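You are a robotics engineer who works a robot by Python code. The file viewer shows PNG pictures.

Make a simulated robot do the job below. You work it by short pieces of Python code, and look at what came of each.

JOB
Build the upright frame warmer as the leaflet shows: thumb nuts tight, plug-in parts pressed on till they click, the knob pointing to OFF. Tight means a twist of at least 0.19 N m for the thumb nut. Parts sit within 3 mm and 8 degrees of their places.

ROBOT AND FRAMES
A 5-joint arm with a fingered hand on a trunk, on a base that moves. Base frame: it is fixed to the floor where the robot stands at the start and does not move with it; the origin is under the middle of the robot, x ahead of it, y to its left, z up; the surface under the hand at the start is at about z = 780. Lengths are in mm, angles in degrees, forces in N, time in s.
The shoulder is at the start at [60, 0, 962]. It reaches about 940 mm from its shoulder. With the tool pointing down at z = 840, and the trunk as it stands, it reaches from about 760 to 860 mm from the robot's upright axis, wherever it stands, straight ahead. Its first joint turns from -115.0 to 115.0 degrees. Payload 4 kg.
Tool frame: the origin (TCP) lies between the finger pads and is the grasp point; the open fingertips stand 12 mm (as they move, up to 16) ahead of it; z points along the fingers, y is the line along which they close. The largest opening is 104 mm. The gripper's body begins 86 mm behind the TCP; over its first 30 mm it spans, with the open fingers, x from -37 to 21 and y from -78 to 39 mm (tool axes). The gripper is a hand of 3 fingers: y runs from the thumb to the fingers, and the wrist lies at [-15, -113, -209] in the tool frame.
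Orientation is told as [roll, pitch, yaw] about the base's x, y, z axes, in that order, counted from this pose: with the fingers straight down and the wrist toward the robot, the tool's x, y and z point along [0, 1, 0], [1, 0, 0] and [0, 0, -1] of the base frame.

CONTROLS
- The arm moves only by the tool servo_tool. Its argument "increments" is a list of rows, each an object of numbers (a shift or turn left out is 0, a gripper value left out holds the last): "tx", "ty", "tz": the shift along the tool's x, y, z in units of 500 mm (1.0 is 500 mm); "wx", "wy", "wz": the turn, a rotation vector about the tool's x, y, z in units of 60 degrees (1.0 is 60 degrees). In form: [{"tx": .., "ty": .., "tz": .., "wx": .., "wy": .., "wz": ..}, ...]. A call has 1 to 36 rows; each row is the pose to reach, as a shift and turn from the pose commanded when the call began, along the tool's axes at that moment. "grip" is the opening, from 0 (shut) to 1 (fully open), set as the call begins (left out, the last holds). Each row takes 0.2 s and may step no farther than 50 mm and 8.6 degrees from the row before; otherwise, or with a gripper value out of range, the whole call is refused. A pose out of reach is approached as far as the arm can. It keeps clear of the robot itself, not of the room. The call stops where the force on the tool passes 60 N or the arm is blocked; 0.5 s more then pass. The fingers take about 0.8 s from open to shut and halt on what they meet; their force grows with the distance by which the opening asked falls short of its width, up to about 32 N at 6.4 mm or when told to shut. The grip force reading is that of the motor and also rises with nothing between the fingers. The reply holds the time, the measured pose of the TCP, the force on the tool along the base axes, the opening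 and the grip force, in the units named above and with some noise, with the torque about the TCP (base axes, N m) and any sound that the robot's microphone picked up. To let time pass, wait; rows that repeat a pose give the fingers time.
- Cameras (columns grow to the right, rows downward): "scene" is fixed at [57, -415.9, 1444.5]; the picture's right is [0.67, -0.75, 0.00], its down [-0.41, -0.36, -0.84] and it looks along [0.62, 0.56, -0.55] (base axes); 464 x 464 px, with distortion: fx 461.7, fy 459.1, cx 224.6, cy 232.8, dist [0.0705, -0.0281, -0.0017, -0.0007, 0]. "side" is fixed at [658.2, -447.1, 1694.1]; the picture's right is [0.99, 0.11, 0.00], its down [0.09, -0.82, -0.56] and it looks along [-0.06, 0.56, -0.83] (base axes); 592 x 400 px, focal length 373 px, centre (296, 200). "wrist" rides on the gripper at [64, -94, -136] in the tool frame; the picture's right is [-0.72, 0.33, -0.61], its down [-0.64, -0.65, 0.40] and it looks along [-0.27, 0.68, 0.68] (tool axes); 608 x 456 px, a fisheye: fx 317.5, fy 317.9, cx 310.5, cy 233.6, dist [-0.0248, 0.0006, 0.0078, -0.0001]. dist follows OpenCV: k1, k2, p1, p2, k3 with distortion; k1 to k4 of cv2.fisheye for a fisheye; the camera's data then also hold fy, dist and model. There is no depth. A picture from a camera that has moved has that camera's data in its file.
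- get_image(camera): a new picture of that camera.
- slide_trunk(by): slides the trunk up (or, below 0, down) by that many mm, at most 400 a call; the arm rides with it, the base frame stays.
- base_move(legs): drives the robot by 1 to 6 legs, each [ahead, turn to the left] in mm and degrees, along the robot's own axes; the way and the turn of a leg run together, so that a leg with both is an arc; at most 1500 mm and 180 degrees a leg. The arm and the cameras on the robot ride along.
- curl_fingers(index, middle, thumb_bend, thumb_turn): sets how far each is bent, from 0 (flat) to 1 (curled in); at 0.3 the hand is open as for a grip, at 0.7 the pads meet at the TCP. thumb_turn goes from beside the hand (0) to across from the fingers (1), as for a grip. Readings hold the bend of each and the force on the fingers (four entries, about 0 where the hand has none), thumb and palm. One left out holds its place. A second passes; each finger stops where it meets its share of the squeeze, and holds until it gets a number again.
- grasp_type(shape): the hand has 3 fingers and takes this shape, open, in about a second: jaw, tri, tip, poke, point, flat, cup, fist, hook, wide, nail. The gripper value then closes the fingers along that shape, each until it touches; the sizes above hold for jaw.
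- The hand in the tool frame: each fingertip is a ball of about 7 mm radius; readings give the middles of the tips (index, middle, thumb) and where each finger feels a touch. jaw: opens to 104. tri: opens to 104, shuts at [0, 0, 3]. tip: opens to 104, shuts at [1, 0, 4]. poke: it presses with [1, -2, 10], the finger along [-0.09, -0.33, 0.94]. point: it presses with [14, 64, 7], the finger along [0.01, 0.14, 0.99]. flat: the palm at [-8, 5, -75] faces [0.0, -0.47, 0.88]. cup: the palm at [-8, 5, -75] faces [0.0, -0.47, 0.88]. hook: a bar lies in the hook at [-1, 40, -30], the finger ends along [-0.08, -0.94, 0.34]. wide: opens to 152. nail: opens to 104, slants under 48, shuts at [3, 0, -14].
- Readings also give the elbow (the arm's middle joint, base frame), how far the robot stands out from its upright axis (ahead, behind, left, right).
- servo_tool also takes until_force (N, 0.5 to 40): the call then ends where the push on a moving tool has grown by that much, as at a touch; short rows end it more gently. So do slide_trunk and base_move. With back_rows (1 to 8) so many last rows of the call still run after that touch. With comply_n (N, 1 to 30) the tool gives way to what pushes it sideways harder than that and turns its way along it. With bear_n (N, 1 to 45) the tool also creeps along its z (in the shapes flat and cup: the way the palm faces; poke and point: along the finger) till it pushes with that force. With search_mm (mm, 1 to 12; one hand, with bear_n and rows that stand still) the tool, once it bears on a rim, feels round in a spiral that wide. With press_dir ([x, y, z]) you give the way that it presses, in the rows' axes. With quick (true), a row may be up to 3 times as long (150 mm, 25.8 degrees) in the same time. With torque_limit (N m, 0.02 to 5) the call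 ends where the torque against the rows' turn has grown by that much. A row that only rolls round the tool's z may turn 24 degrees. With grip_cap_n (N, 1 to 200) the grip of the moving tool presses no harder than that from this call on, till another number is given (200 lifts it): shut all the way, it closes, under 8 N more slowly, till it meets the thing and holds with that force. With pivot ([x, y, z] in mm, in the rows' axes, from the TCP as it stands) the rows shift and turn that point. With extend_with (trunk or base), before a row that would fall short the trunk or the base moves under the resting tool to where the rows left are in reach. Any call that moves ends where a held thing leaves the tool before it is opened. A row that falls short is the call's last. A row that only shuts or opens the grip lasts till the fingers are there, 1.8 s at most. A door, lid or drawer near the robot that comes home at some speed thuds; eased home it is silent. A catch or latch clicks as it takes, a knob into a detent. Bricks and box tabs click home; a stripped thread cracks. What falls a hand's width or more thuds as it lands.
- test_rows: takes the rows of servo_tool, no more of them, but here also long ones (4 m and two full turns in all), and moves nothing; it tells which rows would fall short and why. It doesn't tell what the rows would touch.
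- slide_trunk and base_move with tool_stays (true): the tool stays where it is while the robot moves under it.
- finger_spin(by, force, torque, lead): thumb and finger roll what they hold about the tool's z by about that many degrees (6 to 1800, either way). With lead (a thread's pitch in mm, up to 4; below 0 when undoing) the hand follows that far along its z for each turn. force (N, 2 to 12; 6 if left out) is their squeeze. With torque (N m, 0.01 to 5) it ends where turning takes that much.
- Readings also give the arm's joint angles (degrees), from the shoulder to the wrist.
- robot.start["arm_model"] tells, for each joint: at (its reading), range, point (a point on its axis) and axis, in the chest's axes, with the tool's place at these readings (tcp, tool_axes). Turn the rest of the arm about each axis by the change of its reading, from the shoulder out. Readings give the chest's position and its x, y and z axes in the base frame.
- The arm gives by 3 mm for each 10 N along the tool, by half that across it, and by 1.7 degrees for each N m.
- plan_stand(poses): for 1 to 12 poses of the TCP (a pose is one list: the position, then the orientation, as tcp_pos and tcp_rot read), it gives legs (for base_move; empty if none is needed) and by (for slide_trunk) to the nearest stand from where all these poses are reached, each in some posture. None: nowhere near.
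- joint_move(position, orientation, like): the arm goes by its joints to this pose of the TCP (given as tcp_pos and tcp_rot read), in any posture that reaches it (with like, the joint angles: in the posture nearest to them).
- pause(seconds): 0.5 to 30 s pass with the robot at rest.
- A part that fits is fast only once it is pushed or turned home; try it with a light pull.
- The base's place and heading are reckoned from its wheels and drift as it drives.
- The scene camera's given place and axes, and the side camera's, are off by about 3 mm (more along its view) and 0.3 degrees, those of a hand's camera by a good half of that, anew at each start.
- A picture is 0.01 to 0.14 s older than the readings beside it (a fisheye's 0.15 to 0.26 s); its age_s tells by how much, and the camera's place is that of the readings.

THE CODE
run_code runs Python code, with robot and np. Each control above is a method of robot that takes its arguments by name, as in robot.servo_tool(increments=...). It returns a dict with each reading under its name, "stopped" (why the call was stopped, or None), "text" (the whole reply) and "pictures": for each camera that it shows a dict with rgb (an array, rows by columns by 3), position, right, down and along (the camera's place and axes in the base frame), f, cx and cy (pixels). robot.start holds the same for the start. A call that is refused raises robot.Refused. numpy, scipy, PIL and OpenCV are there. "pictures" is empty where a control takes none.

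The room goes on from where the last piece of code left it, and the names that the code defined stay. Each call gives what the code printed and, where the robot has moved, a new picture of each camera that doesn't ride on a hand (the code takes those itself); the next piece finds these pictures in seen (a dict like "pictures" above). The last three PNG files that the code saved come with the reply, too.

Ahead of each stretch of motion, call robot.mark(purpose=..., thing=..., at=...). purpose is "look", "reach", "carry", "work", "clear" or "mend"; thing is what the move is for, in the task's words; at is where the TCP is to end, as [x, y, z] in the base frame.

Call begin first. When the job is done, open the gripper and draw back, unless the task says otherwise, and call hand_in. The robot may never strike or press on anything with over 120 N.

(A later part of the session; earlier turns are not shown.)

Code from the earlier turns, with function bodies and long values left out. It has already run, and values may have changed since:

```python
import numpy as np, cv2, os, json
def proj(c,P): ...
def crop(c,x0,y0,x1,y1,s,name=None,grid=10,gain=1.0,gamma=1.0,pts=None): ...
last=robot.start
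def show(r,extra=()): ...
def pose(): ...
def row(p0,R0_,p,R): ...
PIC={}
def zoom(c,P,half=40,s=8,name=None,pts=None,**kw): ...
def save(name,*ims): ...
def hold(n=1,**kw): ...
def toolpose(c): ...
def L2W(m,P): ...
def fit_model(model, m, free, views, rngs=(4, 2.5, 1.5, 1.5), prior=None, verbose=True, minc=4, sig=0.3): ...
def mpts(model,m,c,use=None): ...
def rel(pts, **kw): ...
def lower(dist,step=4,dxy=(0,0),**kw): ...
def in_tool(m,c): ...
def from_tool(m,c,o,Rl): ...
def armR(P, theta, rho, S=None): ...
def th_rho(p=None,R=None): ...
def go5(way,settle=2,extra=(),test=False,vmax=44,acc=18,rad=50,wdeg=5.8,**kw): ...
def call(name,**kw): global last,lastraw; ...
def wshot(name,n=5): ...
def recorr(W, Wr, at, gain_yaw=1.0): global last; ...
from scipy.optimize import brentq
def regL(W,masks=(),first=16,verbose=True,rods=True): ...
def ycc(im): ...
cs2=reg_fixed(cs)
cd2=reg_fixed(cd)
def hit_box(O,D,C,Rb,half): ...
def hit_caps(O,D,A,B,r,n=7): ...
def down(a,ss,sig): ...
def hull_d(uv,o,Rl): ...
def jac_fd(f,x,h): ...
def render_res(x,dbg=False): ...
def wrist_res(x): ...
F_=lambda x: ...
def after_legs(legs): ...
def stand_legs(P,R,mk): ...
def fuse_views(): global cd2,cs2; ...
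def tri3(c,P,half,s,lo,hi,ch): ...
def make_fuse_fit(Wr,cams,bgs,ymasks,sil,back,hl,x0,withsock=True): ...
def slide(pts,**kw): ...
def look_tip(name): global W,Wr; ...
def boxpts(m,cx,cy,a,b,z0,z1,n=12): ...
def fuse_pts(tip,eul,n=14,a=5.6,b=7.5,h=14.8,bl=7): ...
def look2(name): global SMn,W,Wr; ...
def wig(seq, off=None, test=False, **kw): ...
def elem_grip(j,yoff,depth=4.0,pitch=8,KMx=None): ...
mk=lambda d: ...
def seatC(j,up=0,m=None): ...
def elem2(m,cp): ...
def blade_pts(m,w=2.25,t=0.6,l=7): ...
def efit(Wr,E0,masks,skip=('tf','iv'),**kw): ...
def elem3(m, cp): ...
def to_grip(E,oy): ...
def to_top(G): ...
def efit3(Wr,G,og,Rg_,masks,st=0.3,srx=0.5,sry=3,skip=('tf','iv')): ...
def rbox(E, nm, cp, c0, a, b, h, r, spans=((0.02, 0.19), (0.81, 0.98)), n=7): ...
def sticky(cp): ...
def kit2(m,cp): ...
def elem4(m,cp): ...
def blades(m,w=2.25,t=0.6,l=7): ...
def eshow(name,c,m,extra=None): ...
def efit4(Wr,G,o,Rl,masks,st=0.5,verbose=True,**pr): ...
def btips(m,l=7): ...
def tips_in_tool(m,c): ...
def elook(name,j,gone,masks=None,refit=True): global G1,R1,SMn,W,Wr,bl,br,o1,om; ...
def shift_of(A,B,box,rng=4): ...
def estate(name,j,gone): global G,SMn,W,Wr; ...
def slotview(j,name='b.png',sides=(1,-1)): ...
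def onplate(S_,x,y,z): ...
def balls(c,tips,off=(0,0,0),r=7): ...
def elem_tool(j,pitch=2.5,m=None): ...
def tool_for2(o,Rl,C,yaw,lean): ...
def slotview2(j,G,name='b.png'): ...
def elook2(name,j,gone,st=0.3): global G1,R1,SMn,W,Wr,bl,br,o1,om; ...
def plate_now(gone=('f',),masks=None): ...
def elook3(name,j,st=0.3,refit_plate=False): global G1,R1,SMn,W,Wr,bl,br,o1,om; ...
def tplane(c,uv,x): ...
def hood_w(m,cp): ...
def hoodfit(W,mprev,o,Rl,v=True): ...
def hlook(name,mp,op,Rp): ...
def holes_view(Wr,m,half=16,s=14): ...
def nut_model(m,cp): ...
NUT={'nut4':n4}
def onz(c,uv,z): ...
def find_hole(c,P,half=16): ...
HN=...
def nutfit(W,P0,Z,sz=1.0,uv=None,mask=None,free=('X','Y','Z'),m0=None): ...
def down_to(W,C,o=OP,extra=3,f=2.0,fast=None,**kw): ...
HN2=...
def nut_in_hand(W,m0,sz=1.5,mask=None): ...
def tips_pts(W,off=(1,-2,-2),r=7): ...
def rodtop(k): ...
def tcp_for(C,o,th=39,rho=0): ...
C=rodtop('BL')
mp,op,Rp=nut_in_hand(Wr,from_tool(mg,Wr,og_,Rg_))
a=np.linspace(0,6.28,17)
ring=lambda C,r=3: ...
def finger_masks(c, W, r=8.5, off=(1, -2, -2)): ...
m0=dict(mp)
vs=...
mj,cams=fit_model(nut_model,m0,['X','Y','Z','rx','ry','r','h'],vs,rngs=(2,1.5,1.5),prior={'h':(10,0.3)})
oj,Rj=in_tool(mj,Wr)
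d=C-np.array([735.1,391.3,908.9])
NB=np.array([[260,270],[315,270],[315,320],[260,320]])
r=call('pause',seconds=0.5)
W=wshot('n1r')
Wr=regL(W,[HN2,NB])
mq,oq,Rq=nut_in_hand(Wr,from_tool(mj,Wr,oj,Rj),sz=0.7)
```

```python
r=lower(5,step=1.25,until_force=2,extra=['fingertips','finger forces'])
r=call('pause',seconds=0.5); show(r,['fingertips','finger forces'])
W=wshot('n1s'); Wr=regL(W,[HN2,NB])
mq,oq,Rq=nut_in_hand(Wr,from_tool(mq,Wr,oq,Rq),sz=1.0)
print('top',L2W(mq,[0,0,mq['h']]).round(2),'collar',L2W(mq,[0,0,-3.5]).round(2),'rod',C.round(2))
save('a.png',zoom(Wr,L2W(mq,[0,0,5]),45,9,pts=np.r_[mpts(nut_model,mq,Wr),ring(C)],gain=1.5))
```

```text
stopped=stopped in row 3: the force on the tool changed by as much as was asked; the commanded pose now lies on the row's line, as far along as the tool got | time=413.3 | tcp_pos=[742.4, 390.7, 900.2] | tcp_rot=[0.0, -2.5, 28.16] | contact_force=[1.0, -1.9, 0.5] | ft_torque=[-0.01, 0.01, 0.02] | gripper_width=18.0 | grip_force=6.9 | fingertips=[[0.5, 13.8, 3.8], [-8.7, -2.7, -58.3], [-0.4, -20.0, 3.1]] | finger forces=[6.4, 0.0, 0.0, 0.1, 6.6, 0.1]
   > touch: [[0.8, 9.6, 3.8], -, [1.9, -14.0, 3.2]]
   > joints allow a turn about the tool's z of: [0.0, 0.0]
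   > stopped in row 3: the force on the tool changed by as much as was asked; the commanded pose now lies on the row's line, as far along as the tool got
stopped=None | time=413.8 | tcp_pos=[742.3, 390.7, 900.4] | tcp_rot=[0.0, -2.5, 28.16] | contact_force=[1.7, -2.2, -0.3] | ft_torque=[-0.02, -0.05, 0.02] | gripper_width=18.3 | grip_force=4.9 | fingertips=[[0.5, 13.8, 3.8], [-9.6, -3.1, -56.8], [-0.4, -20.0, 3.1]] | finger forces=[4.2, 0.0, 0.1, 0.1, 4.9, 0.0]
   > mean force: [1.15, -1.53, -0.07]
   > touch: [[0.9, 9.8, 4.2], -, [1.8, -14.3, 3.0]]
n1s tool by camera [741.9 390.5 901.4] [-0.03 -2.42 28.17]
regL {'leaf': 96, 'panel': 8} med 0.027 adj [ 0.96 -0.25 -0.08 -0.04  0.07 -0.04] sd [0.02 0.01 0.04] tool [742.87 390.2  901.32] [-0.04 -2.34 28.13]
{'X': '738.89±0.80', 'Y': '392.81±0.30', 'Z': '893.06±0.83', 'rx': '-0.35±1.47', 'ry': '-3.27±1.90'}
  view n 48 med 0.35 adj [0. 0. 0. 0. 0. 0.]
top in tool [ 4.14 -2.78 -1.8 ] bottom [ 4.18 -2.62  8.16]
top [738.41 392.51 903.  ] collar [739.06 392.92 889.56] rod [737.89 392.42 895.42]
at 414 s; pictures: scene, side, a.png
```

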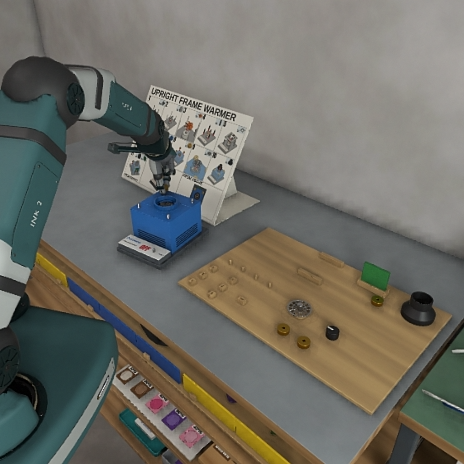

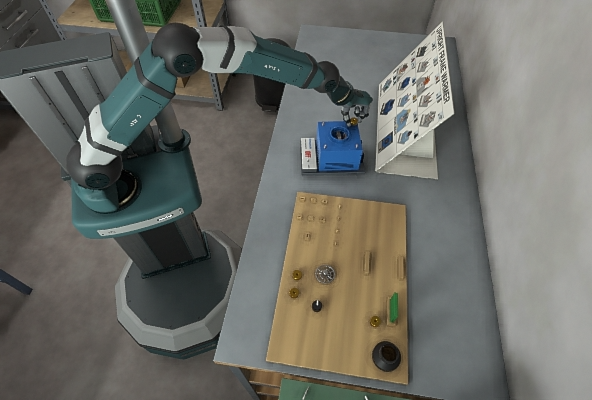

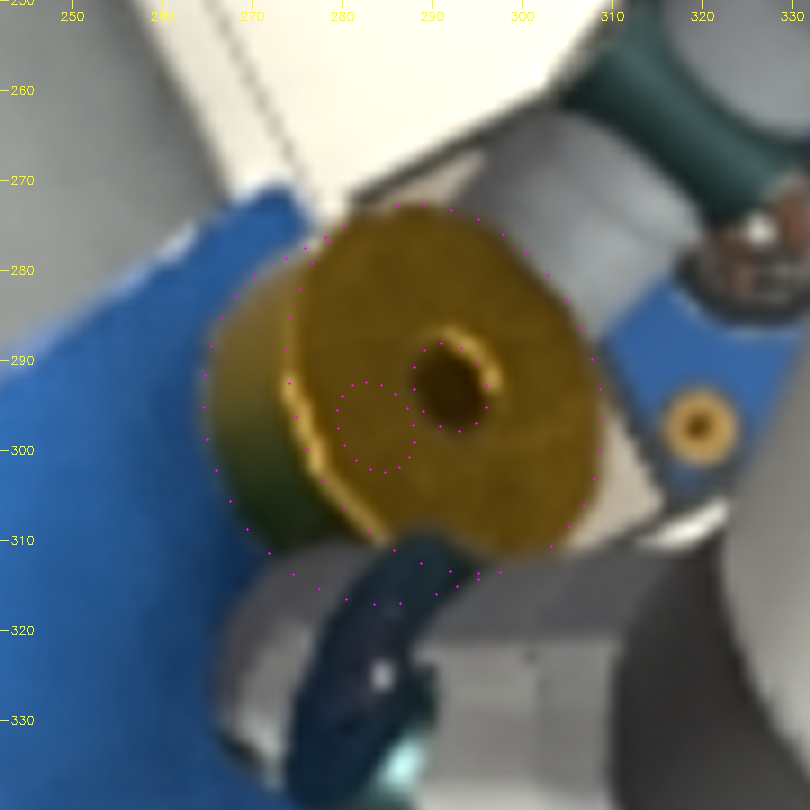

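```python
robot.mark(purpose='work',thing='thumb nut',at=[741.0,393.0,898.0])
R=pose()[1]; d=R@[2.8,0.4,0]; d[2]=0
r=rel([d*0,d*0.5,d],grip=0.29,extra=['fingertips'])
r=call('finger_spin',by=720,lead=1.0,force=6,torque=0.1); show(r,['fingertips','finger forces'])
W=wshot('n1t'); Wr=regL(W,[HN2,NB])
mq,oq,Rq=nut_in_hand(Wr,dict(mq,Z=891,rx=0,ry=0),sz=3.0)
print('top',L2W(mq,[0,0,mq['h']]).round(2),'rod',C.round(2))
save('a.png',zoom(Wr,L2W(mq,[0,0,5]),45,9,pts=np.r_[mpts(nut_model,mq,Wr),ring(C)],gain=1.5))
```

```text
stopped=None | time=415.5 | tcp_pos=[741.0, 393.8, 901.3] | tcp_rot=[0.1, -2.5, 28.26] | contact_force=[0.3, 0.3, -0.8] | ft_torque=[-0.02, 0.0, 0.04] | gripper_width=28.7 | grip_force=0.2 | fingertips=[[0.4, 24.0, 4.9], [-9.1, -4.3, -46.7], [-0.5, -23.3, 2.4]]
   > joints allow a turn about the tool's z of: [0.0, 0.0]
stopped=None | time=453.4 | tcp_pos=[739.6, 394.3, 898.5] | tcp_rot=[0.1, -2.5, 28.26] | contact_force=[0.5, -0.5, -0.6] | ft_torque=[0.01, -0.03, -0.02] | gripper_width=25.0 | grip_force=0.1 | fingertips=[[8.2, 18.6, 3.5], [-8.5, -3.4, -46.0], [-8.6, -23.4, 2.4]] | finger forces=[0.0, 0.0, 0.1, 0.0, 0.0, 0.0]
   > mean force: [0.15, -0.27, 0.07]
   > fingers rolled: 719.0
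   > strokes: 18
n1t tool by camera [740.4 394.7 898.8] [ 0.19 -2.39 28.29]
regL {'leaf': 95, 'panel': 7} med 0.028 adj [ 1.14 -1.07  0.23 -0.1   0.01 -0.08] sd [0.02 0.01 0.04] tool [741.52 393.58 899.02] [ 0.11 -2.33 28.21]
{'X': '739.43±1.22', 'Y': '392.47±0.26', 'Z': '889.80±1.27', 'rx': '-2.08±1.51', 'ry': '-3.64±2.01'}
  view n 47 med 0.29 adj [0. 0. 0. 0. 0. 0.]
top in tool [ 0.24 -3.02 -0.84] bottom [-0.02 -2.74  9.11]
top [738.71 392.35 899.73] rod [737.89 392.42 895.42]
at 453 s; pictures: scene, side, a.png
```

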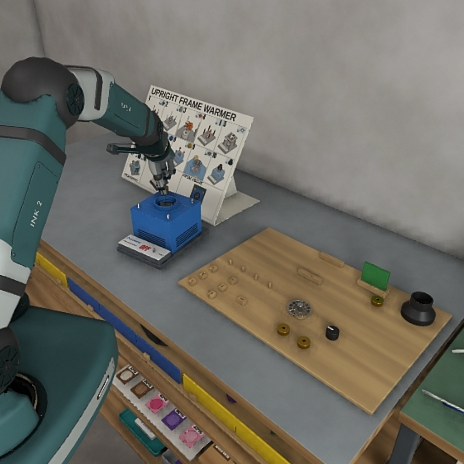

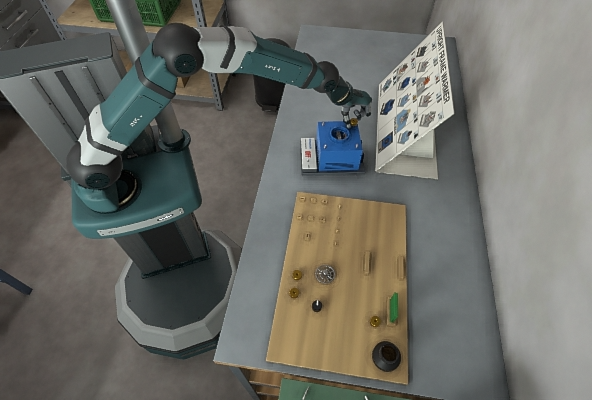

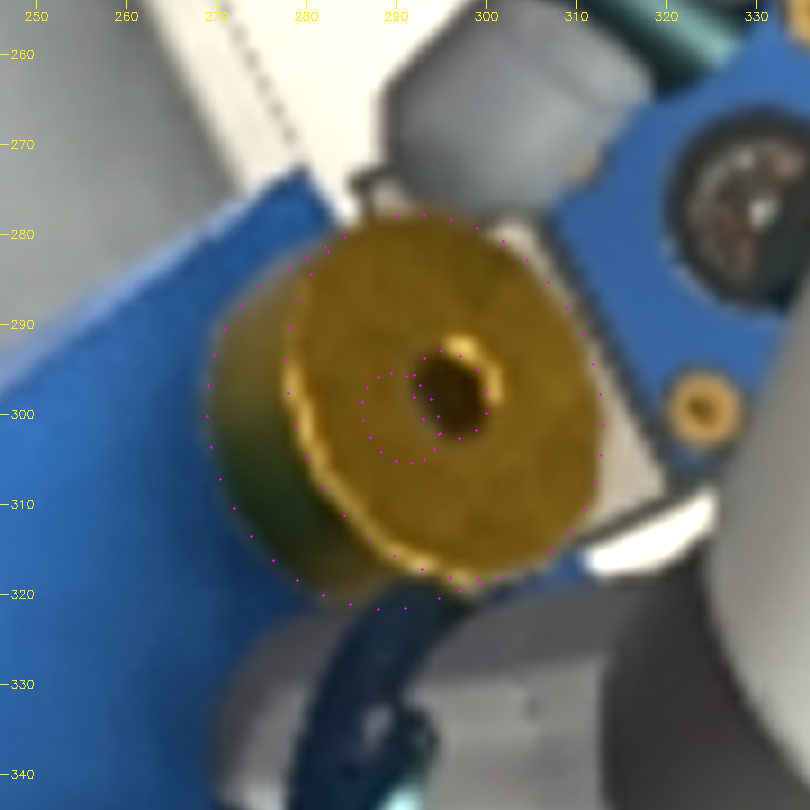

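```python
def nut_on(Wr,k,Z0=None,mask=None,v=False):
    C=rodtop(k); uv=find_hole(Wr,C+[0,0,6]); 
    zs=np.arange(895,910,0.1); z=zs[np.argmin([np.linalg.norm(proj(Wr,[C[0],C[1],z])-uv) for z in zs])]
    m=dict(X=C[0],Y=C[1],Z=z-10,yaw=0,r=11.8,h=10,hr=2.8)
    m,c=fit_model(nut_model,m,['X','Y','Z'],[dict(cam=Wr,masks=[HN2 if mask is None else mask])],rngs=(2.5,2,1.5),prior={'X':(C[0],0.05),'Y':(C[1],0.3)},verbose=v)
    o,Rl=in_tool(m,Wr); print(k,'nut top',L2W(m,[0,0,10]).round(2),'rod',C.round(2),'in tool',(o+Rl@[0,0,10]).round(2)); return m
for k in ('n1r','n1s','n1t'):
    w=regL(PIC[k],[HN2,NB],verbose=False); mm=nut_on(w,'BL')
print(last['text'])
```

```text
BL nut top [737.89 392.36 903.82] rod [737.89 392.42 895.42] in tool [ 4.45 -3.52 -2.48]
BL nut top [737.89 392.47 903.89] rod [737.89 392.42 895.42] in tool [ 4.35 -3.22 -2.71]
BL nut top [737.89 392.42 900.97] rod [737.89 392.42 895.42] in tool [ 0.69 -3.67 -2.1 ]
time: 453.4
tcp_pos: [733.8, 406.4, 898.5]
tcp_rot: [0.1, -2.5, 29.2]
contact_force: [0.5, -0.5, -0.6]
mean force: [0.15, -0.27, 0.07]
ft_torque: [0.01, -0.03, -0.02]
gripper_width: 25.0
grip_force: 0.1
shape: tip
bend: [0.61, 0.92, 0.63, 1.0]
finger forces: [0.0, 0.0, 0.1, 0.0, 0.0, 0.0]
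fingertips: [[8.2, 18.6, 3.5], [-8.5, -3.4, -46.0], [-8.6, -23.4, 2.4]]
joint angles: [-93.2, 42.2, 0.0, 79.7, 0.0, 18.6, 0.3]
elbow: [359.4, 174.8, 1260.2]
trunk travel left (down, up): [-546.0, 444.0]
robot x, y, heading: [105.9, 105.0, -63.7]
stands out: [286.0, 286.0, 741.0, 326.0]
chest position: [107.1, 104.2, 1031.5]
chest axes: [[0.4425, -0.8967, 0.0], [0.8967, 0.4425, -0.0003], [0.0002, 0.0001, 1.0]]
fingers rolled: 719.0
strokes: 18
at 453 s; pictures: none, as the robot has not moved
```

```python
r=call('finger_spin',by=720,lead=1.2,force=12,torque=0.26); show(r,['fingertips','finger forces'])
W=wshot('n1u'); Wr=regL(W,[HN2,NB]); mm=nut_on(Wr,'BL')
save('a.png',zoom(Wr,L2W(mm,[0,0,5]),45,9,pts=np.r_[mpts(nut_model,mm,Wr),ring(C)],gain=1.5))
```

```text
stopped=the wrist has no room to roll | time=483.3 | tcp_pos=[741.2, 394.7, 896.3] | tcp_rot=[0.3, -2.3, 28.06] | contact_force=[0.5, -1.4, 5.4] | ft_torque=[-0.06, 0.1, 0.02] | gripper_width=18.2 | grip_force=9.6 | fingertips=[[1.0, 13.8, 4.0], [-8.3, -2.9, -57.3], [0.6, -19.0, 2.8]] | finger forces=[9.5, 0.0, 0.0, 0.1, 13.8, 0.0]
   > mean force: [0.0, -1.06, 3.8]
   > touch: [[1.5, 9.7, 3.8], -, [0.7, -17.6, 6.8]]
   > fingers rolled: 404.0
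   > strokes: 11
   > stopped: the wrist has no room to roll
n1u tool by camera [739.8 392.9 898. ] [ 0.29 -2.14 28.19]
regL {'leaf': 96, 'panel': 7} med 0.025 adj [ 1.6   0.01 -0.86 -0.16 -0.   -0.09] sd [0.02 0.01 0.04] tool [741.44 392.91 897.1 ] [ 0.15 -2.07 28.11]
BL nut top [737.89 392.45 899.61] rod [737.89 392.42 895.42] in tool [ 1.27 -3.25 -2.63]
at 483 s; pictures: scene, side, a.png
```

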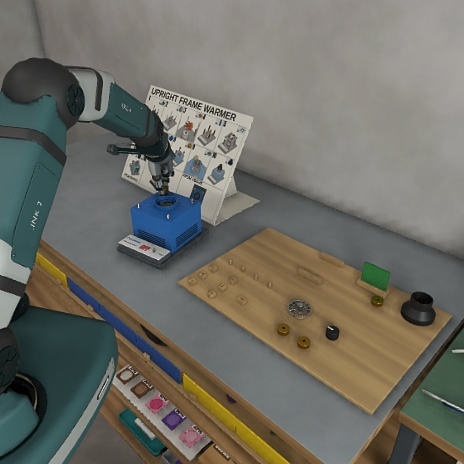

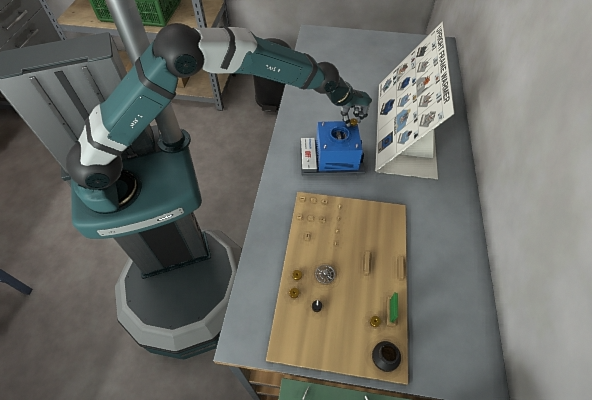

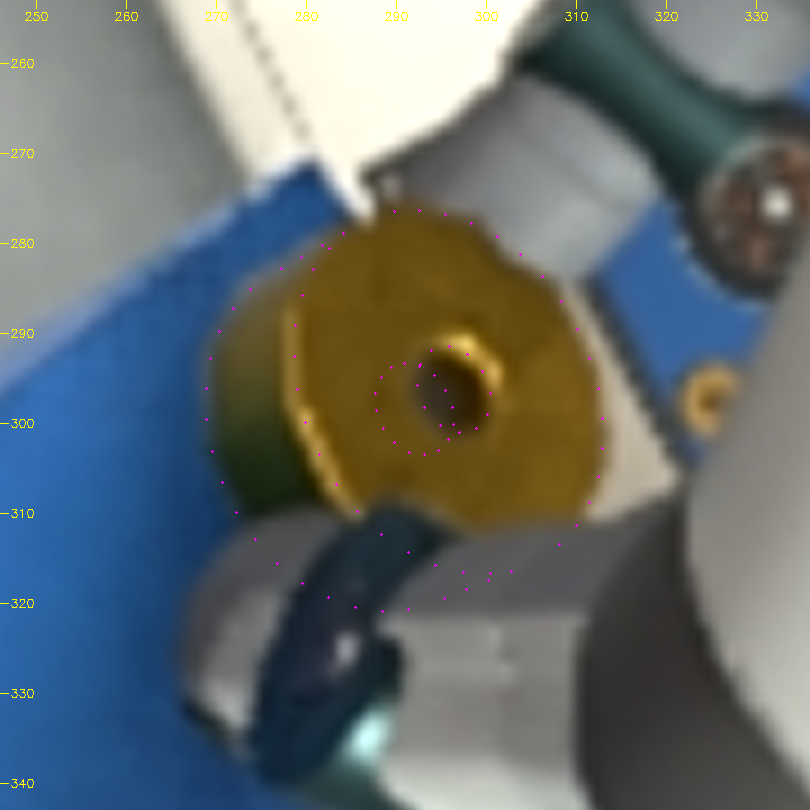

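```python
g=robot.get_image(camera='wrist'); print([k for k in g.keys()])
def twist_rows(off,rhos,dz=0.0,dxy=(0,0),elev=None):
    # the pinch line stays as level as it is and swings about the point off (tool axes)
    pm,Rm=pose(); x0=th_rho(); A0=armR(pm,*x0); T=pm+Rm@off; e0=Rm[2,1] if elev is None else np.sin(np.radians(elev)); rows=[]; info=[]
    for i,rho in enumerate(rhos):
        s=min(1,(i+1)/2); Tq=T+s*np.array([*dxy,dz])
        def at(th):
            Rn=Rm
            for _ in range(4): pn=Tq-Rn@off; Rn=armR(pn,th,rho)@A0.T@Rm
            return Tq-Rn@off,Rn
        th=brentq(lambda t:at(t)[1][2,1]-e0,10,60); pn,Rn=at(th); rows.append(row(pm,Rm,pn,Rn))
        info.append((rho,round(th,1),round(np.degrees(np.arctan2(Rn[1,1],Rn[0,1])-np.arctan2(Rm[1,1],Rm[0,1])),1),round(np.degrees(np.arcsin(Rn[2,0])),1)))
    return rows,info
rows,info=twist_rows(np.array([0.6,-2.0,3.5]),np.arange(3,40,3)); print(info); print(robot.test_rows(increments=rows)['text'])
```

```text
['stopped', 'text', 'taken', 'pictures']
[(np.int64(3), 39.3, np.float64(-2.1), np.float64(1.9)), (np.int64(6), 39.5, np.float64(-4.7), np.float64(3.8)), (np.int64(9), 39.7, np.float64(-7.3), np.float64(5.7)), (np.int64(12), 39.9, np.float64(-9.8), np.float64(7.7)), (np.int64(15), 40.3, np.float64(-12.3), np.float64(9.6)), (np.int64(18), 40.8, np.float64(-14.8), np.float64(11.6)), (np.int64(21), 41.3, np.float64(-17.3), np.float64(13.7)), (np.int64(24), 42.0, np.float64(-19.8), np.float64(15.8)), (np.int64(27), 42.7, np.float64(-22.2), np.float64(17.9)), (np.int64(30), 43.5, np.float64(-24.6), np.float64(20.1)), (np.int64(33), 44.5, np.float64(-26.9), np.float64(22.4)), (np.int64(36), 45.6, np.float64(-29.3), np.float64(24.8)), (np.int64(39), 46.8, np.float64(-31.5), np.float64(27.3))]
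every row is in reach
fingertips at the last pose, as now bent (base frame): [[749.0, 406.0, 893.0], [728.0, 370.0, 943.0], [716.0, 406.0, 892.0]]
at 483 s; pictures: scene, side
```

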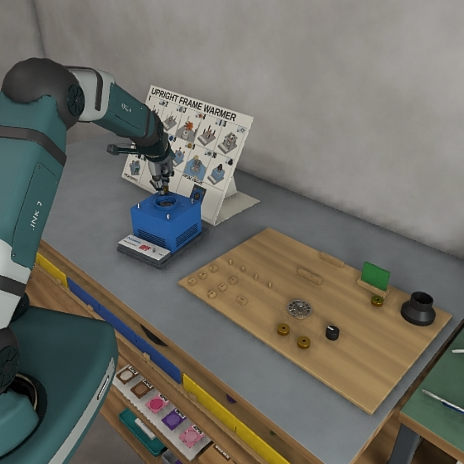

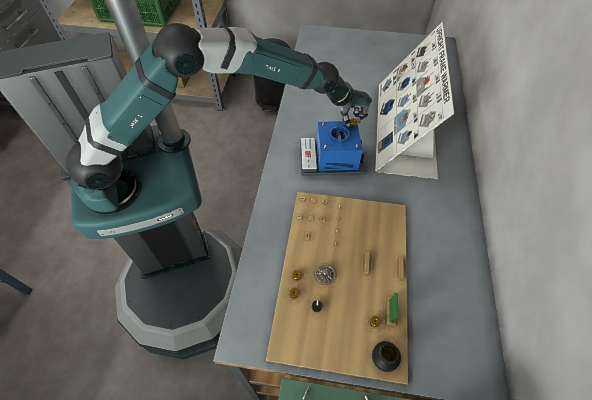

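```python
def tz_about(r,Cn):
    F=np.array(r.get('mean force') or r['contact_force'],float); T=np.array(r['ft_torque'],float)+np.cross(np.array(r['tcp_pos'])-Cn,F)/1000; return T
r=rel([[0,0,1.5]]*3,grip=0.0,grip_cap_n=30,extra=['fingertips','finger forces'])
t=np.array(r['fingertips']); off=(t[0]+t[2])/2; print(off)
rows,info=twist_rows(off,np.arange(2.5,21,2.5)); print(info[-1])
r=call('servo_tool',increments=rows+[rows[-1]]*2,torque_limit=0.22); show(r,['fingertips','finger forces'])
Cn=np.r_[C[:2],895]; print('torque about nut',tz_about(r,Cn).round(3),th_rho().round(1))
W=wshot('n1v'); save('a.png',crop(W,230,230,360,370,7,gain=1.5))
```

```text
stopped=None | time=484.2 | tcp_pos=[741.2, 394.5, 896.6] | tcp_rot=[0.3, -2.3, 28.06] | contact_force=[-1.6, -0.1, -1.2] | ft_torque=[0.01, 0.04, -0.05] | gripper_width=15.0 | grip_force=30.1 | fingertips=[[1.0, 13.8, 4.0], [-8.6, -2.6, -59.2], [-0.2, -18.4, 3.7]] | finger forces=[27.3, 0.0, 0.0, 0.1, 28.5, 0.0]
   > mean force: [-0.59, -0.41, -1.09]
   > touch: [[1.0, 9.7, 3.5], -, [-0.4, -14.7, 2.0]]
   > joints allow a turn about the tool's z of: [0.0, 0.0]
[ 0.4  -2.3   3.85]
(np.float64(20.0), 41.1, np.float64(-16.5), np.float64(13.0))
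stopped=None | time=486.5 | tcp_pos=[742.5, 394.2, 897.6] | tcp_rot=[12.9, -2.0, 11.86] | contact_force=[-1.6, 0.4, 0.5] | ft_torque=[0.0, 0.07, 0.09] | gripper_width=13.2 | grip_force=30.1 | fingertips=[[1.7, 13.5, 3.7], [-8.6, -2.6, -59.2], [-4.9, -18.1, 1.4]] | finger forces=[29.0, 0.0, 0.0, 0.1, 31.4, 0.1]
   > mean force: [-1.98, 0.79, 0.04]
   > touch: [[1.3, 9.2, 3.2], -, [-3.1, -14.3, 2.7]]
   > joints allow a turn about the tool's z of: [0.0, 0.0]
torque about nut [-0.002  0.065  0.097] [40.8 19.8]
n1v tool by camera [740.  394.3 896. ] [12.84 -2.17 11.83]
at 487 s; pictures: scene, side, a.png
```

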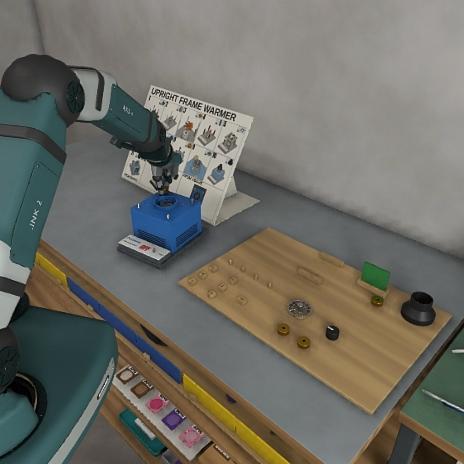

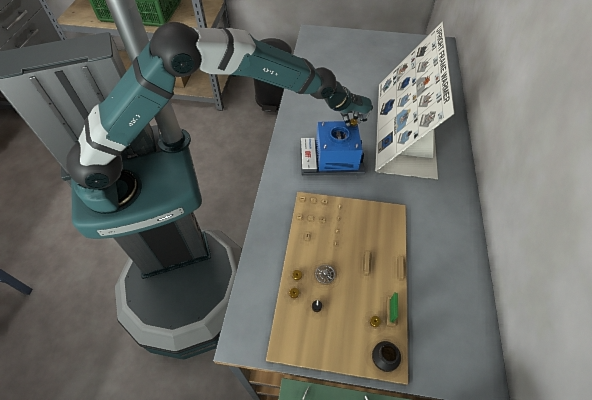

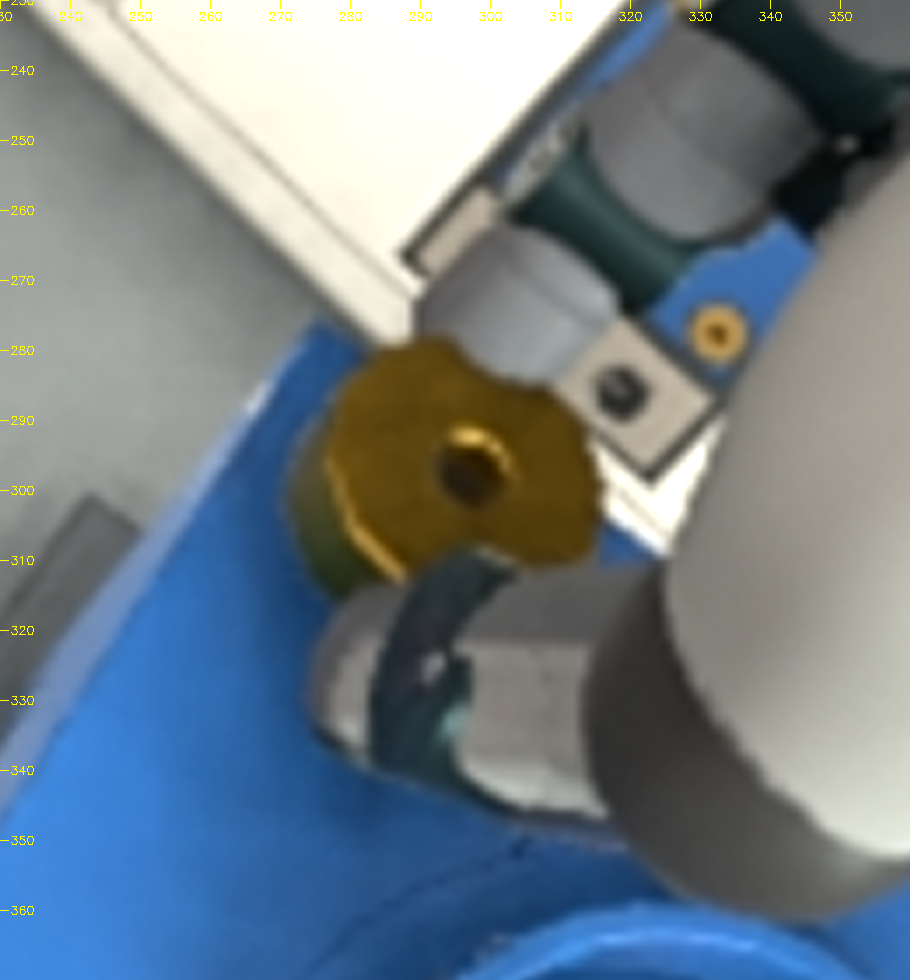

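```python
def torq(Cn,n=2):
    Ts=[tz_about(last,Cn)]
    for _ in range(n): r=call('servo_tool',increments=[dict(tx=0.0)]); Ts.append(tz_about(r,Cn))
    Ts=np.array(Ts); print('Tz',Ts[:,2].round(3),'mean',Ts.mean(0).round(3),'tips',last['fingertips'][0],last['fingertips'][2],last['finger forces']); return Ts[:,2].mean()
rows,info=twist_rows(off,np.arange(22.5,35.1,2.5)); print(info[-1])
r=call('servo_tool',increments=rows+[rows[-1]]*2,torque_limit=0.17,grip_cap_n=22); show(r,['fingertips','finger forces'])
torq(Cn); print(th_rho().round(1))
W=wshot('n1w'); save('a.png',crop(W,230,230,360,370,7,gain=1.5))
```

```text
(np.float64(35.0), 44.9, np.float64(-12.2), np.float64(24.0))
stopped=None | time=489.8 | tcp_pos=[738.9, 394.1, 897.4] | tcp_rot=[23.8, -2.2, -0.04] | contact_force=[1.9, -2.2, -0.2] | ft_torque=[-0.04, 0.0, 0.29] | gripper_width=14.7 | grip_force=21.8 | fingertips=[[-0.2, 15.5, 4.0], [-10.0, -2.1, -58.2], [-1.0, -17.8, 1.5]] | finger forces=[25.2, 0.0, 0.0, 0.0, 27.2, 0.0]
   > mean force: [1.75, -2.73, 0.26]
   > touch: [[0.3, 11.0, 3.4], -, [-0.7, -14.0, 3.6]]
   > joints allow a turn about the tool's z of: [0.0, 0.0]
Tz [0.284 0.303 0.263] mean [-0.049  0.008  0.284] tips [-0.2, 15.5, 4.0] [-1.0, -17.8, 1.5] [25.2, 0.0, 0.0, 0.1, 27.3, 0.1]
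[45.  34.8]
n1w tool by camera [739.8 392.3 897.5] [23.77 -2.22 -0.  ]
at 490 s; pictures: scene, side, a.png
```

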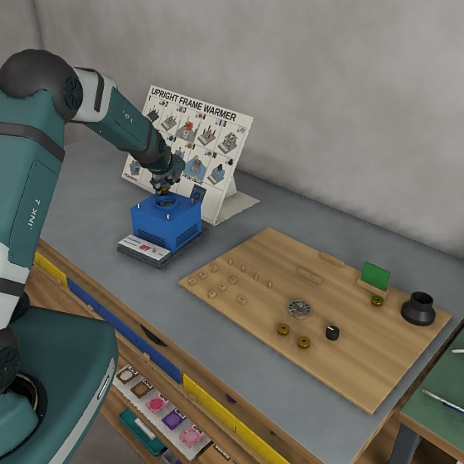

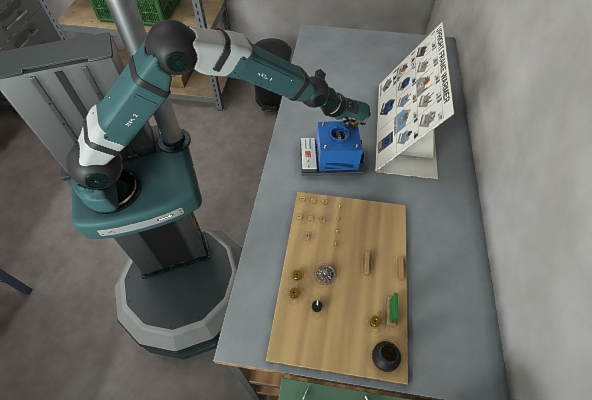

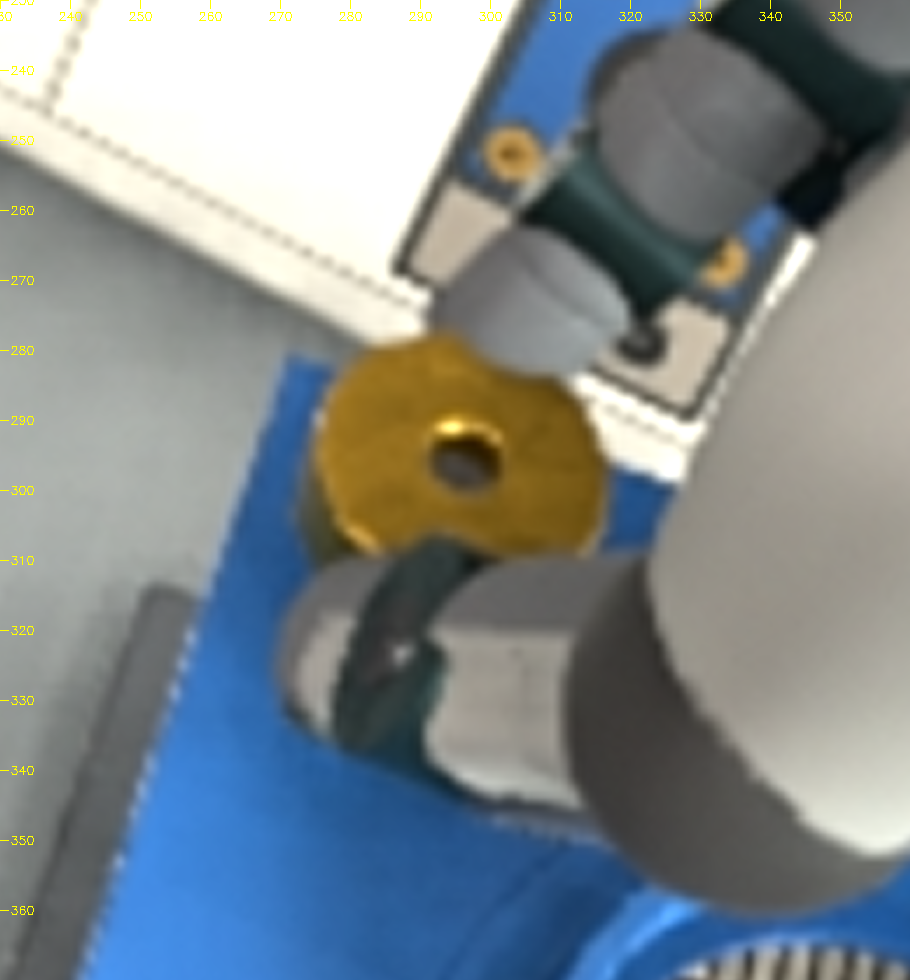

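```python
def nutfit(W,P0,Z=793.6,sz=0.7,uv=None,mask=None):
    if uv is None: uv=find_hole(W,[P0[0],P0[1],Z+10])
    q=onz(W,uv,Z+10); m=dict(X=q[0],Y=q[1],Z=Z,yaw=0,r=11.8,h=10,hr=2.8)
    m,c=fit_model(nut_model,m,['X','Y','Z'],[dict(cam=W,masks=[HN if mask is None else mask],skip=('top_near',))],rngs=(3,2,1.5),prior={'Z':(Z,sz)})
    o,Rl=in_tool(m,W); print('top in tool',(o+Rl@[0,0,10]).round(2)); return m
for k in ('n1h','n1l'): nutfit(PIC[k],(616,-30),sz=5); mm=nutfit(PIC[k],(616,-30))
dN=np.array([mm['X']-NUT['nut1']['X'],mm['Y']-NUT['nut1']['Y']]); print(dN)
OP=np.array([1.2,-3.5,-2.2])
def to_nut(name,via=None):
    n=NUT[name]; Cc=np.array([n['X']+dN[0],n['Y']+dN[1],803.6]); P=tcp_for(Cc,OP); p=pose()[0]
    robot.mark(purpose='clear',thing='thumb nut',at=[float(p[0]),float(p[1]),930.0])
    hold(1,grip=0.38)
    robot.mark(purpose='reach',thing='thumb nut',at=[float(x) for x in P])
    th,rho=th_rho()
    r=go5([[p[0],p[1]-3,932,th-2,rho*0.75],via or [(p[0]+P[0])/2,200,928,39,5],[P[0],P[1],865,39,0],[P[0],P[1],828,39,0]],rad=35)
    W=wshot(name+'h'); m=nutfit(W,Cc); save('a.png',crop(W,200,230,380,400,6,pts=mpts(nut_model,m,W))); return W,m
W,m=to_nut('nut2')
```

```text
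{'X': '613.62±0.85', 'Y': '-28.12±0.74', 'Z': '794.97±1.51'}
  view n 37 med 0.24 adj [0. 0. 0. 0. 0. 0.]
top in tool [-4.23 -5.24 21.26]
{'X': '614.29±0.39', 'Y': '-28.69±0.33', 'Z': '793.78±0.64'}
  view n 37 med 0.21 adj [0. 0. 0. 0. 0. 0.]
top in tool [-4.68 -4.52 22.47]
{'X': '614.58±0.59', 'Y': '-28.52±0.50', 'Z': '794.22±0.90'}
  view n 44 med 0.25 adj [0. 0. 0. 0. 0. 0.]
top in tool [ 2.53 -4.9  -2.71]
{'X': '614.86±0.38', 'Y': '-28.76±0.32', 'Z': '793.78±0.56'}
  view n 44 med 0.28 adj [0. 0. 0. 0. 0. 0.]
top in tool [ 2.35 -4.59 -2.26]
[-4.08766391 -3.66419948]
stopped=None | time=491.7 | tcp_pos=[740.1, 392.5, 897.3] | tcp_rot=[24.1, -2.3, -0.44] | contact_force=[0.3, 0.1, -0.3] | ft_torque=[-0.02, 0.0, -0.02] | gripper_width=42.2 | grip_force=0.1 | fingertips=[[0.1, 27.5, 4.1], [-9.6, -2.4, -48.4], [0.2, -30.2, 2.7]] | finger forces=[0.0, 0.1, 0.0, 0.1, 0.5, 0.0]
   > mean force: [0.5, -1.14, 0.36]
   > touch: [-, -, [-5.4, -32.8, 11.2]]
   > joints allow a turn about the tool's z of: [0.0, 0.0]
stopped=None | time=495.7 | tcp_pos=[614.2, -79.4, 828.3] | tcp_rot=[-0.1, -1.9, -16.34] | contact_force=[0.1, -0.3, -0.1] | ft_torque=[-0.02, 0.01, -0.02] | gripper_width=40.6 | grip_force=0.1
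   > mean force: [0.17, -0.22, 0.03]
   > joints allow a turn about the tool's z of: [0.0, 0.0]
nut2h tool by camera [614.  -79.9 828.2] [ -0.05  -1.86 -16.45]
{'X': '614.21±0.32', 'Y': '-75.14±0.32', 'Z': '793.83±0.59'}
  view n 48 med 0.26 adj [0. 0. 0. 0. 0. 0.]
top in tool [ 4.66 -1.93 24.26]
at 496 s; pictures: scene, side, a.png
```

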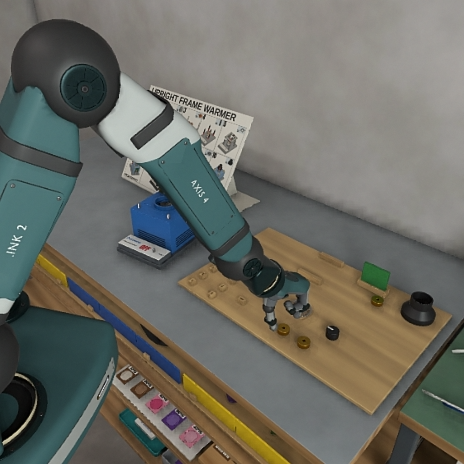

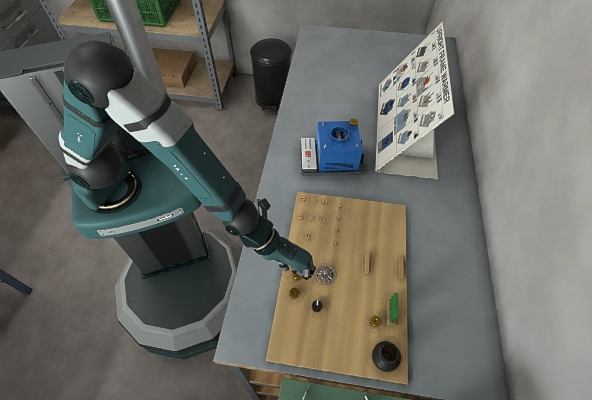

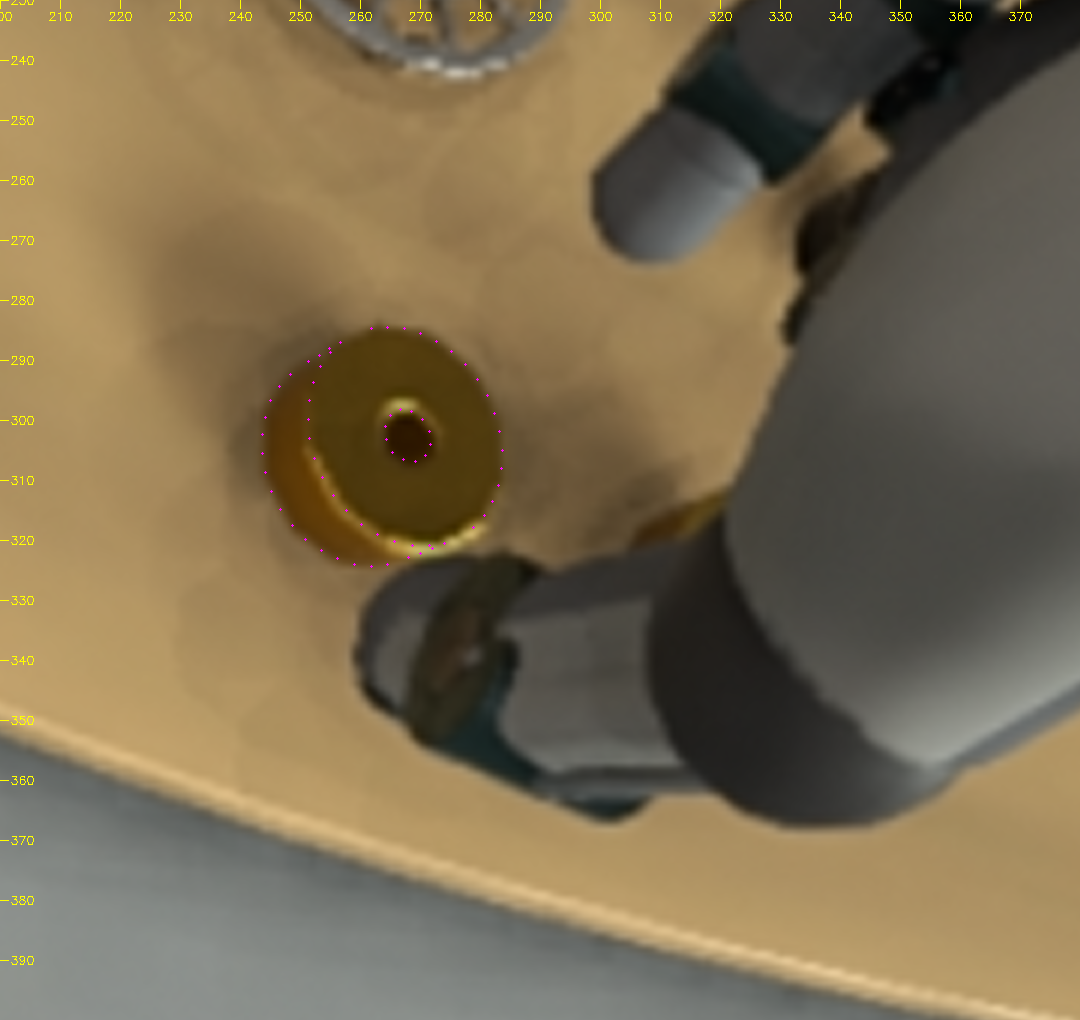

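```python
OP=np.array([0.6,-3.8,-2.2])
def pick_nut(W,m,k,name,mid=None):
    r=down_to(W,L2W(m,[0,0,10]),o=OP,extra=2)
    r=hold(1,grip=0.0,grip_cap_n=9)
    ff=r['finger forces']
    if not (14<r['gripper_width']<22 and ff[0]>2 and ff[4]>2): print('odd grip'); return None
    C=rodtop(k); P=tcp_for(C+[0,0,25],np.array([1,-3.5,-2.2])); p=pose()[0]
    robot.mark(purpose='carry',thing='thumb nut',at=[float(P[0]),float(P[1]),901.0])
    r=go5([[p[0],p[1],860,39,0],mid or [(p[0]+P[0])/2,(p[1]+P[1])/2,935,39,0],[P[0],P[1],938,39,0],[*P,39,0]],acc=12,rad=40,extra=['fingertips','finger forces'])
    return see_nut(name+'p',k)
def see_nut(name,k):
    C=rodtop(k); W=wshot(name); Wr=regL(W,[HN2,NB]); p,R=toolpose(Wr)
    q=p+R@[1,-3.5,7.8]; m0=dict(X=q[0],Y=q[1],Z=q[2],yaw=0,r=11.8,h=10,hr=2.8,rx=0,ry=0)
    mp,op,Rp=nut_in_hand(Wr,m0,sz=0.5)
    print('top',L2W(mp,[0,0,10]).round(2),'head bottom',L2W(mp,[0,0,0]).round(2),'rod',C.round(2))
    fuse_views()
    save('a.png',zoom(cd2,C+[0,0,12],14,20,pts=np.r_[mpts(nut_model,mp,cd2),ring(C)],gain=1.3),zoom(Wr,L2W(mp,[0,0,5]),45,8,pts=np.r_[mpts(nut_model,mp,Wr),ring(C),tips_pts(Wr)],gain=1.5))
    return W,Wr,mp
res=pick_nut(W,m,'FR','nut2')
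```

```text
shift [  3.75   3.1  -26.39]
stopped=stopped in row 7: the force on the tool changed by as much as was asked; the commanded pose now lies on the row's line, as far along as the tool got | time=497.8 | tcp_pos=[617.9, -76.4, 800.2] | tcp_rot=[0.1, -1.9, -16.24] | contact_force=[-1.2, 0.3, 1.5] | ft_torque=[0.05, 0.0, 0.03] | gripper_width=40.6 | grip_force=0.0 | fingertips=[[0.1, 27.5, 4.1], [-9.3, -3.8, -48.3], [-0.1, -28.4, 3.0]] | finger forces=[0.0, 0.1, 0.0, 0.0, 1.2, 0.1]
   > touch: [-, -, [4.4, -31.2, 11.7]]
   > joints allow a turn about the tool's z of: [0.0, 0.0]
   > stopped in row 7: the force on the tool changed by as much as was asked; the commanded pose now lies on the row's line, as far along as the tool got
stopped=None | time=499.5 | tcp_pos=[617.9, -76.5, 799.9] | tcp_rot=[0.1, -1.9, -16.24] | contact_force=[-0.7, 0.1, 0.3] | ft_torque=[0.01, 0.01, 0.0] | gripper_width=19.8 | grip_force=9.1 | fingertips=[[1.0, 15.4, 3.9], [-7.8, -4.4, -51.9], [0.0, -19.6, 3.1]] | finger forces=[8.0, 0.1, 0.0, 0.0, 8.2, 0.1]
   > mean force: [-0.06, -0.04, 0.73]
   > touch: [[1.1, 10.9, 3.9], -, [0.4, -12.6, 2.5]]
   > joints allow a turn about the tool's z of: [0.0, 0.0]
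stopped=None | time=502.9 | tcp_pos=[665.6, 289.5, 917.6] | tcp_rot=[0.3, -2.0, 22.56] | contact_force=[0.7, 0.2, 0.2] | ft_torque=[-0.02, 0.0, 0.0] | gripper_width=19.6 | grip_force=8.8 | fingertips=[[-0.6, 14.2, 4.2], [-7.5, -3.1, -58.3], [0.0, -19.6, 3.1]] | finger forces=[8.6, 0.0, 0.0, 0.1, 8.6, 0.0]
   > mean force: [-0.3, -0.01, -0.77]
   > touch: [[0.3, 10.5, 4.3], -, [0.5, -12.6, 2.7]]
   > joints allow a turn about the tool's z of: [0.0, 0.0]
nut2p tool by camera [665.6 288.8 918.7] [ 0.35 -1.97 22.64]
regL {'leaf': 112, 'panel': 26} med 0.029 adj [ 0.88 -1.17  0.11 -0.22  0.01 -0.08] sd [0.02 0.02 0.07] tool [666.48 287.66 918.8 ] [ 0.15 -1.87 22.56]
{'X': '664.46±0.53', 'Y': '287.18±0.20', 'Z': '910.98±0.47', 'rx': '1.12±1.57', 'ry': '-0.79±1.80'}
  view n 44 med 0.24 adj [0. 0. 0. 0. 0. 0.]
top in tool [ 0.21 -2.18 -2.25] bottom [ 0.31 -2.3   7.75]
top [664.32 286.99 920.98] head bottom [664.46 287.18 910.98] rod [658.75 289.38 895.42]
at 503 s; pictures: scene, side, a.png
```

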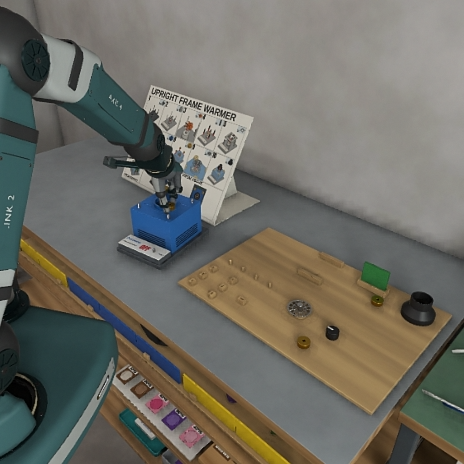

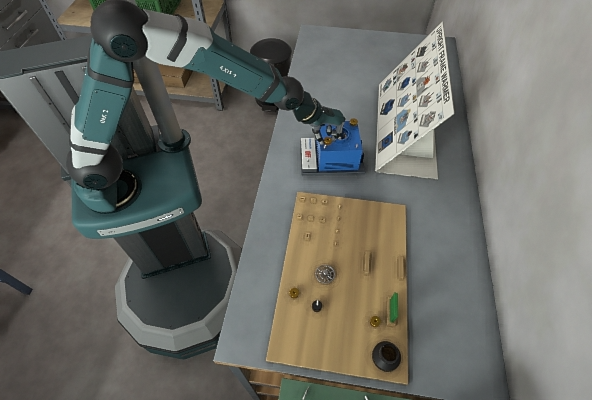

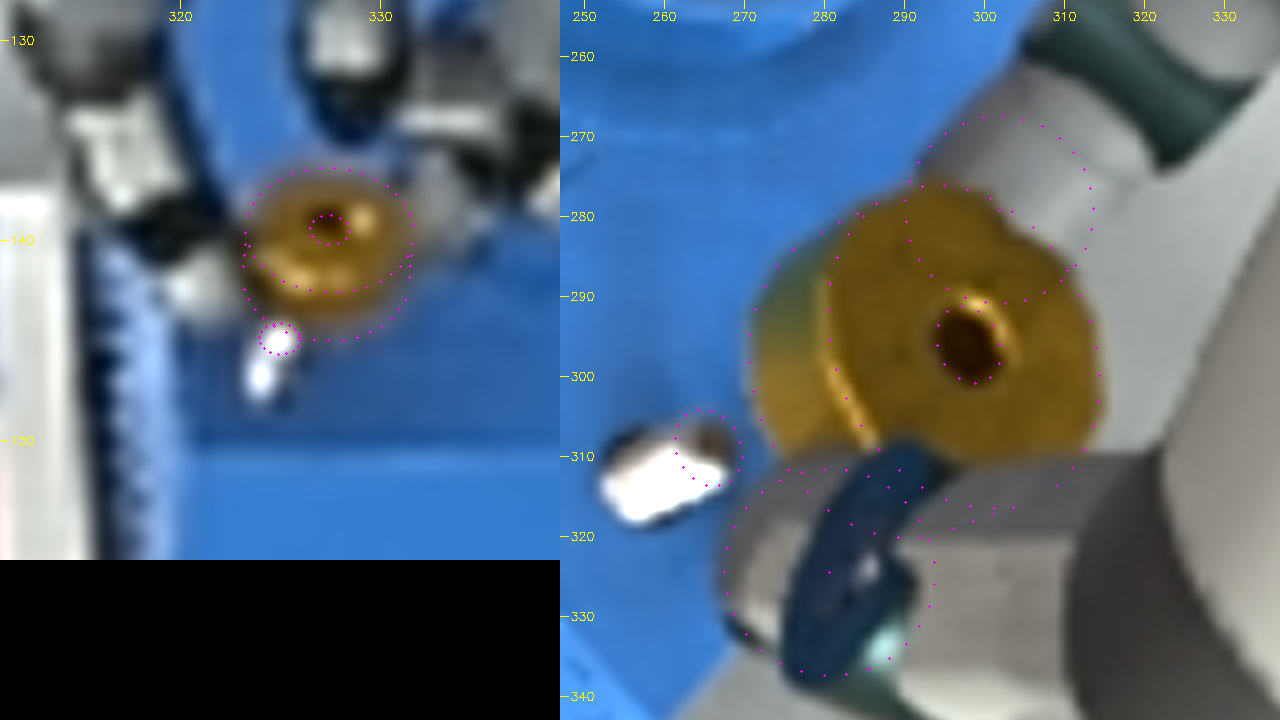

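```python
def seat_nut(res,k,name,corr=(0,0,0)):
    W,Wr,mp=res; recorr(W,Wr,pose()[0]); C=rodtop(k); B=L2W(mp,[0,0,0])*0.6+L2W(mp,[0,0,10])*0.4+np.array(corr); d=C-B; top=B[2]+6
    dz=903.85-top; print('shift',d[:2].round(2),round(dz,1))
    pts=[[d[0]*0.6,d[1]*0.6,dz*0.12],[d[0],d[1],dz*0.28],[d[0],d[1],dz*0.46],[d[0],d[1],dz*0.62],[d[0],d[1],dz*0.78],[d[0],d[1],dz*0.92],[d[0],d[1],dz-0.6],[d[0],d[1],dz-1.2]]
    r=rel(pts+[pts[-1]],until_force=2.5,extra=['fingertips','finger forces'])
    W=wshot(name); Wr=regL(W,[HN2,NB]); mm=nut_on(Wr,k)
    save('a.png',zoom(Wr,L2W(mm,[0,0,5]),45,8,pts=np.r_[mpts(nut_model,mm,Wr),tips_pts(Wr)],gain=1.5)); return W,Wr,mm
res2=seat_nut(res,'FR','nut2q',corr=(-0.5,0,0.6))
```

```text
recorr by [ 0.88 -1.18  0.  ] -0.08  total at 700,200: [  3.2 -12.8   0. ] -1.03
shift [-5.16  2.28] -17.7
stopped=stopped in row 7: the force on the tool changed by as much as was asked; the commanded pose now lies on the row's line, as far along as the tool got | time=504.8 | tcp_pos=[662.8, 290.7, 906.9] | tcp_rot=[0.2, -1.9, 22.87] | contact_force=[-0.9, -0.5, 1.6] | ft_torque=[0.03, 0.0, 0.02] | gripper_width=19.8 | grip_force=8.8 | fingertips=[[-0.6, 14.2, 4.2], [-7.5, -3.1, -58.3], [0.0, -19.6, 3.1]] | finger forces=[8.8, 0.0, 0.0, 0.0, 8.8, 0.1]
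   > touch: [[0.0, 11.6, 4.5], -, [-0.3, -12.9, 3.8]]
   > joints allow a turn about the tool's z of: [0.0, 0.0]
   > stopped in row 7: the force on the tool changed by as much as was asked; the commanded pose now lies on the row's line, as far along as the tool got
nut2q tool by camera [663.9 290.4 908.8] [ 0.23 -1.98 23.  ]
regL {'leaf': 113, 'panel': 26} med 0.033 adj [-1.14 -0.13 -0.86 -0.17  0.05 -0.01] sd [0.02 0.02 0.07] tool [662.77 290.24 907.99] [ 0.1  -1.87 23.  ]
FR nut top [658.75 289.73 912.49] rod [658.75 289.38 895.42] in tool [ 1.11 -3.75 -4.62]
at 505 s; pictures: scene, side, a.png
```

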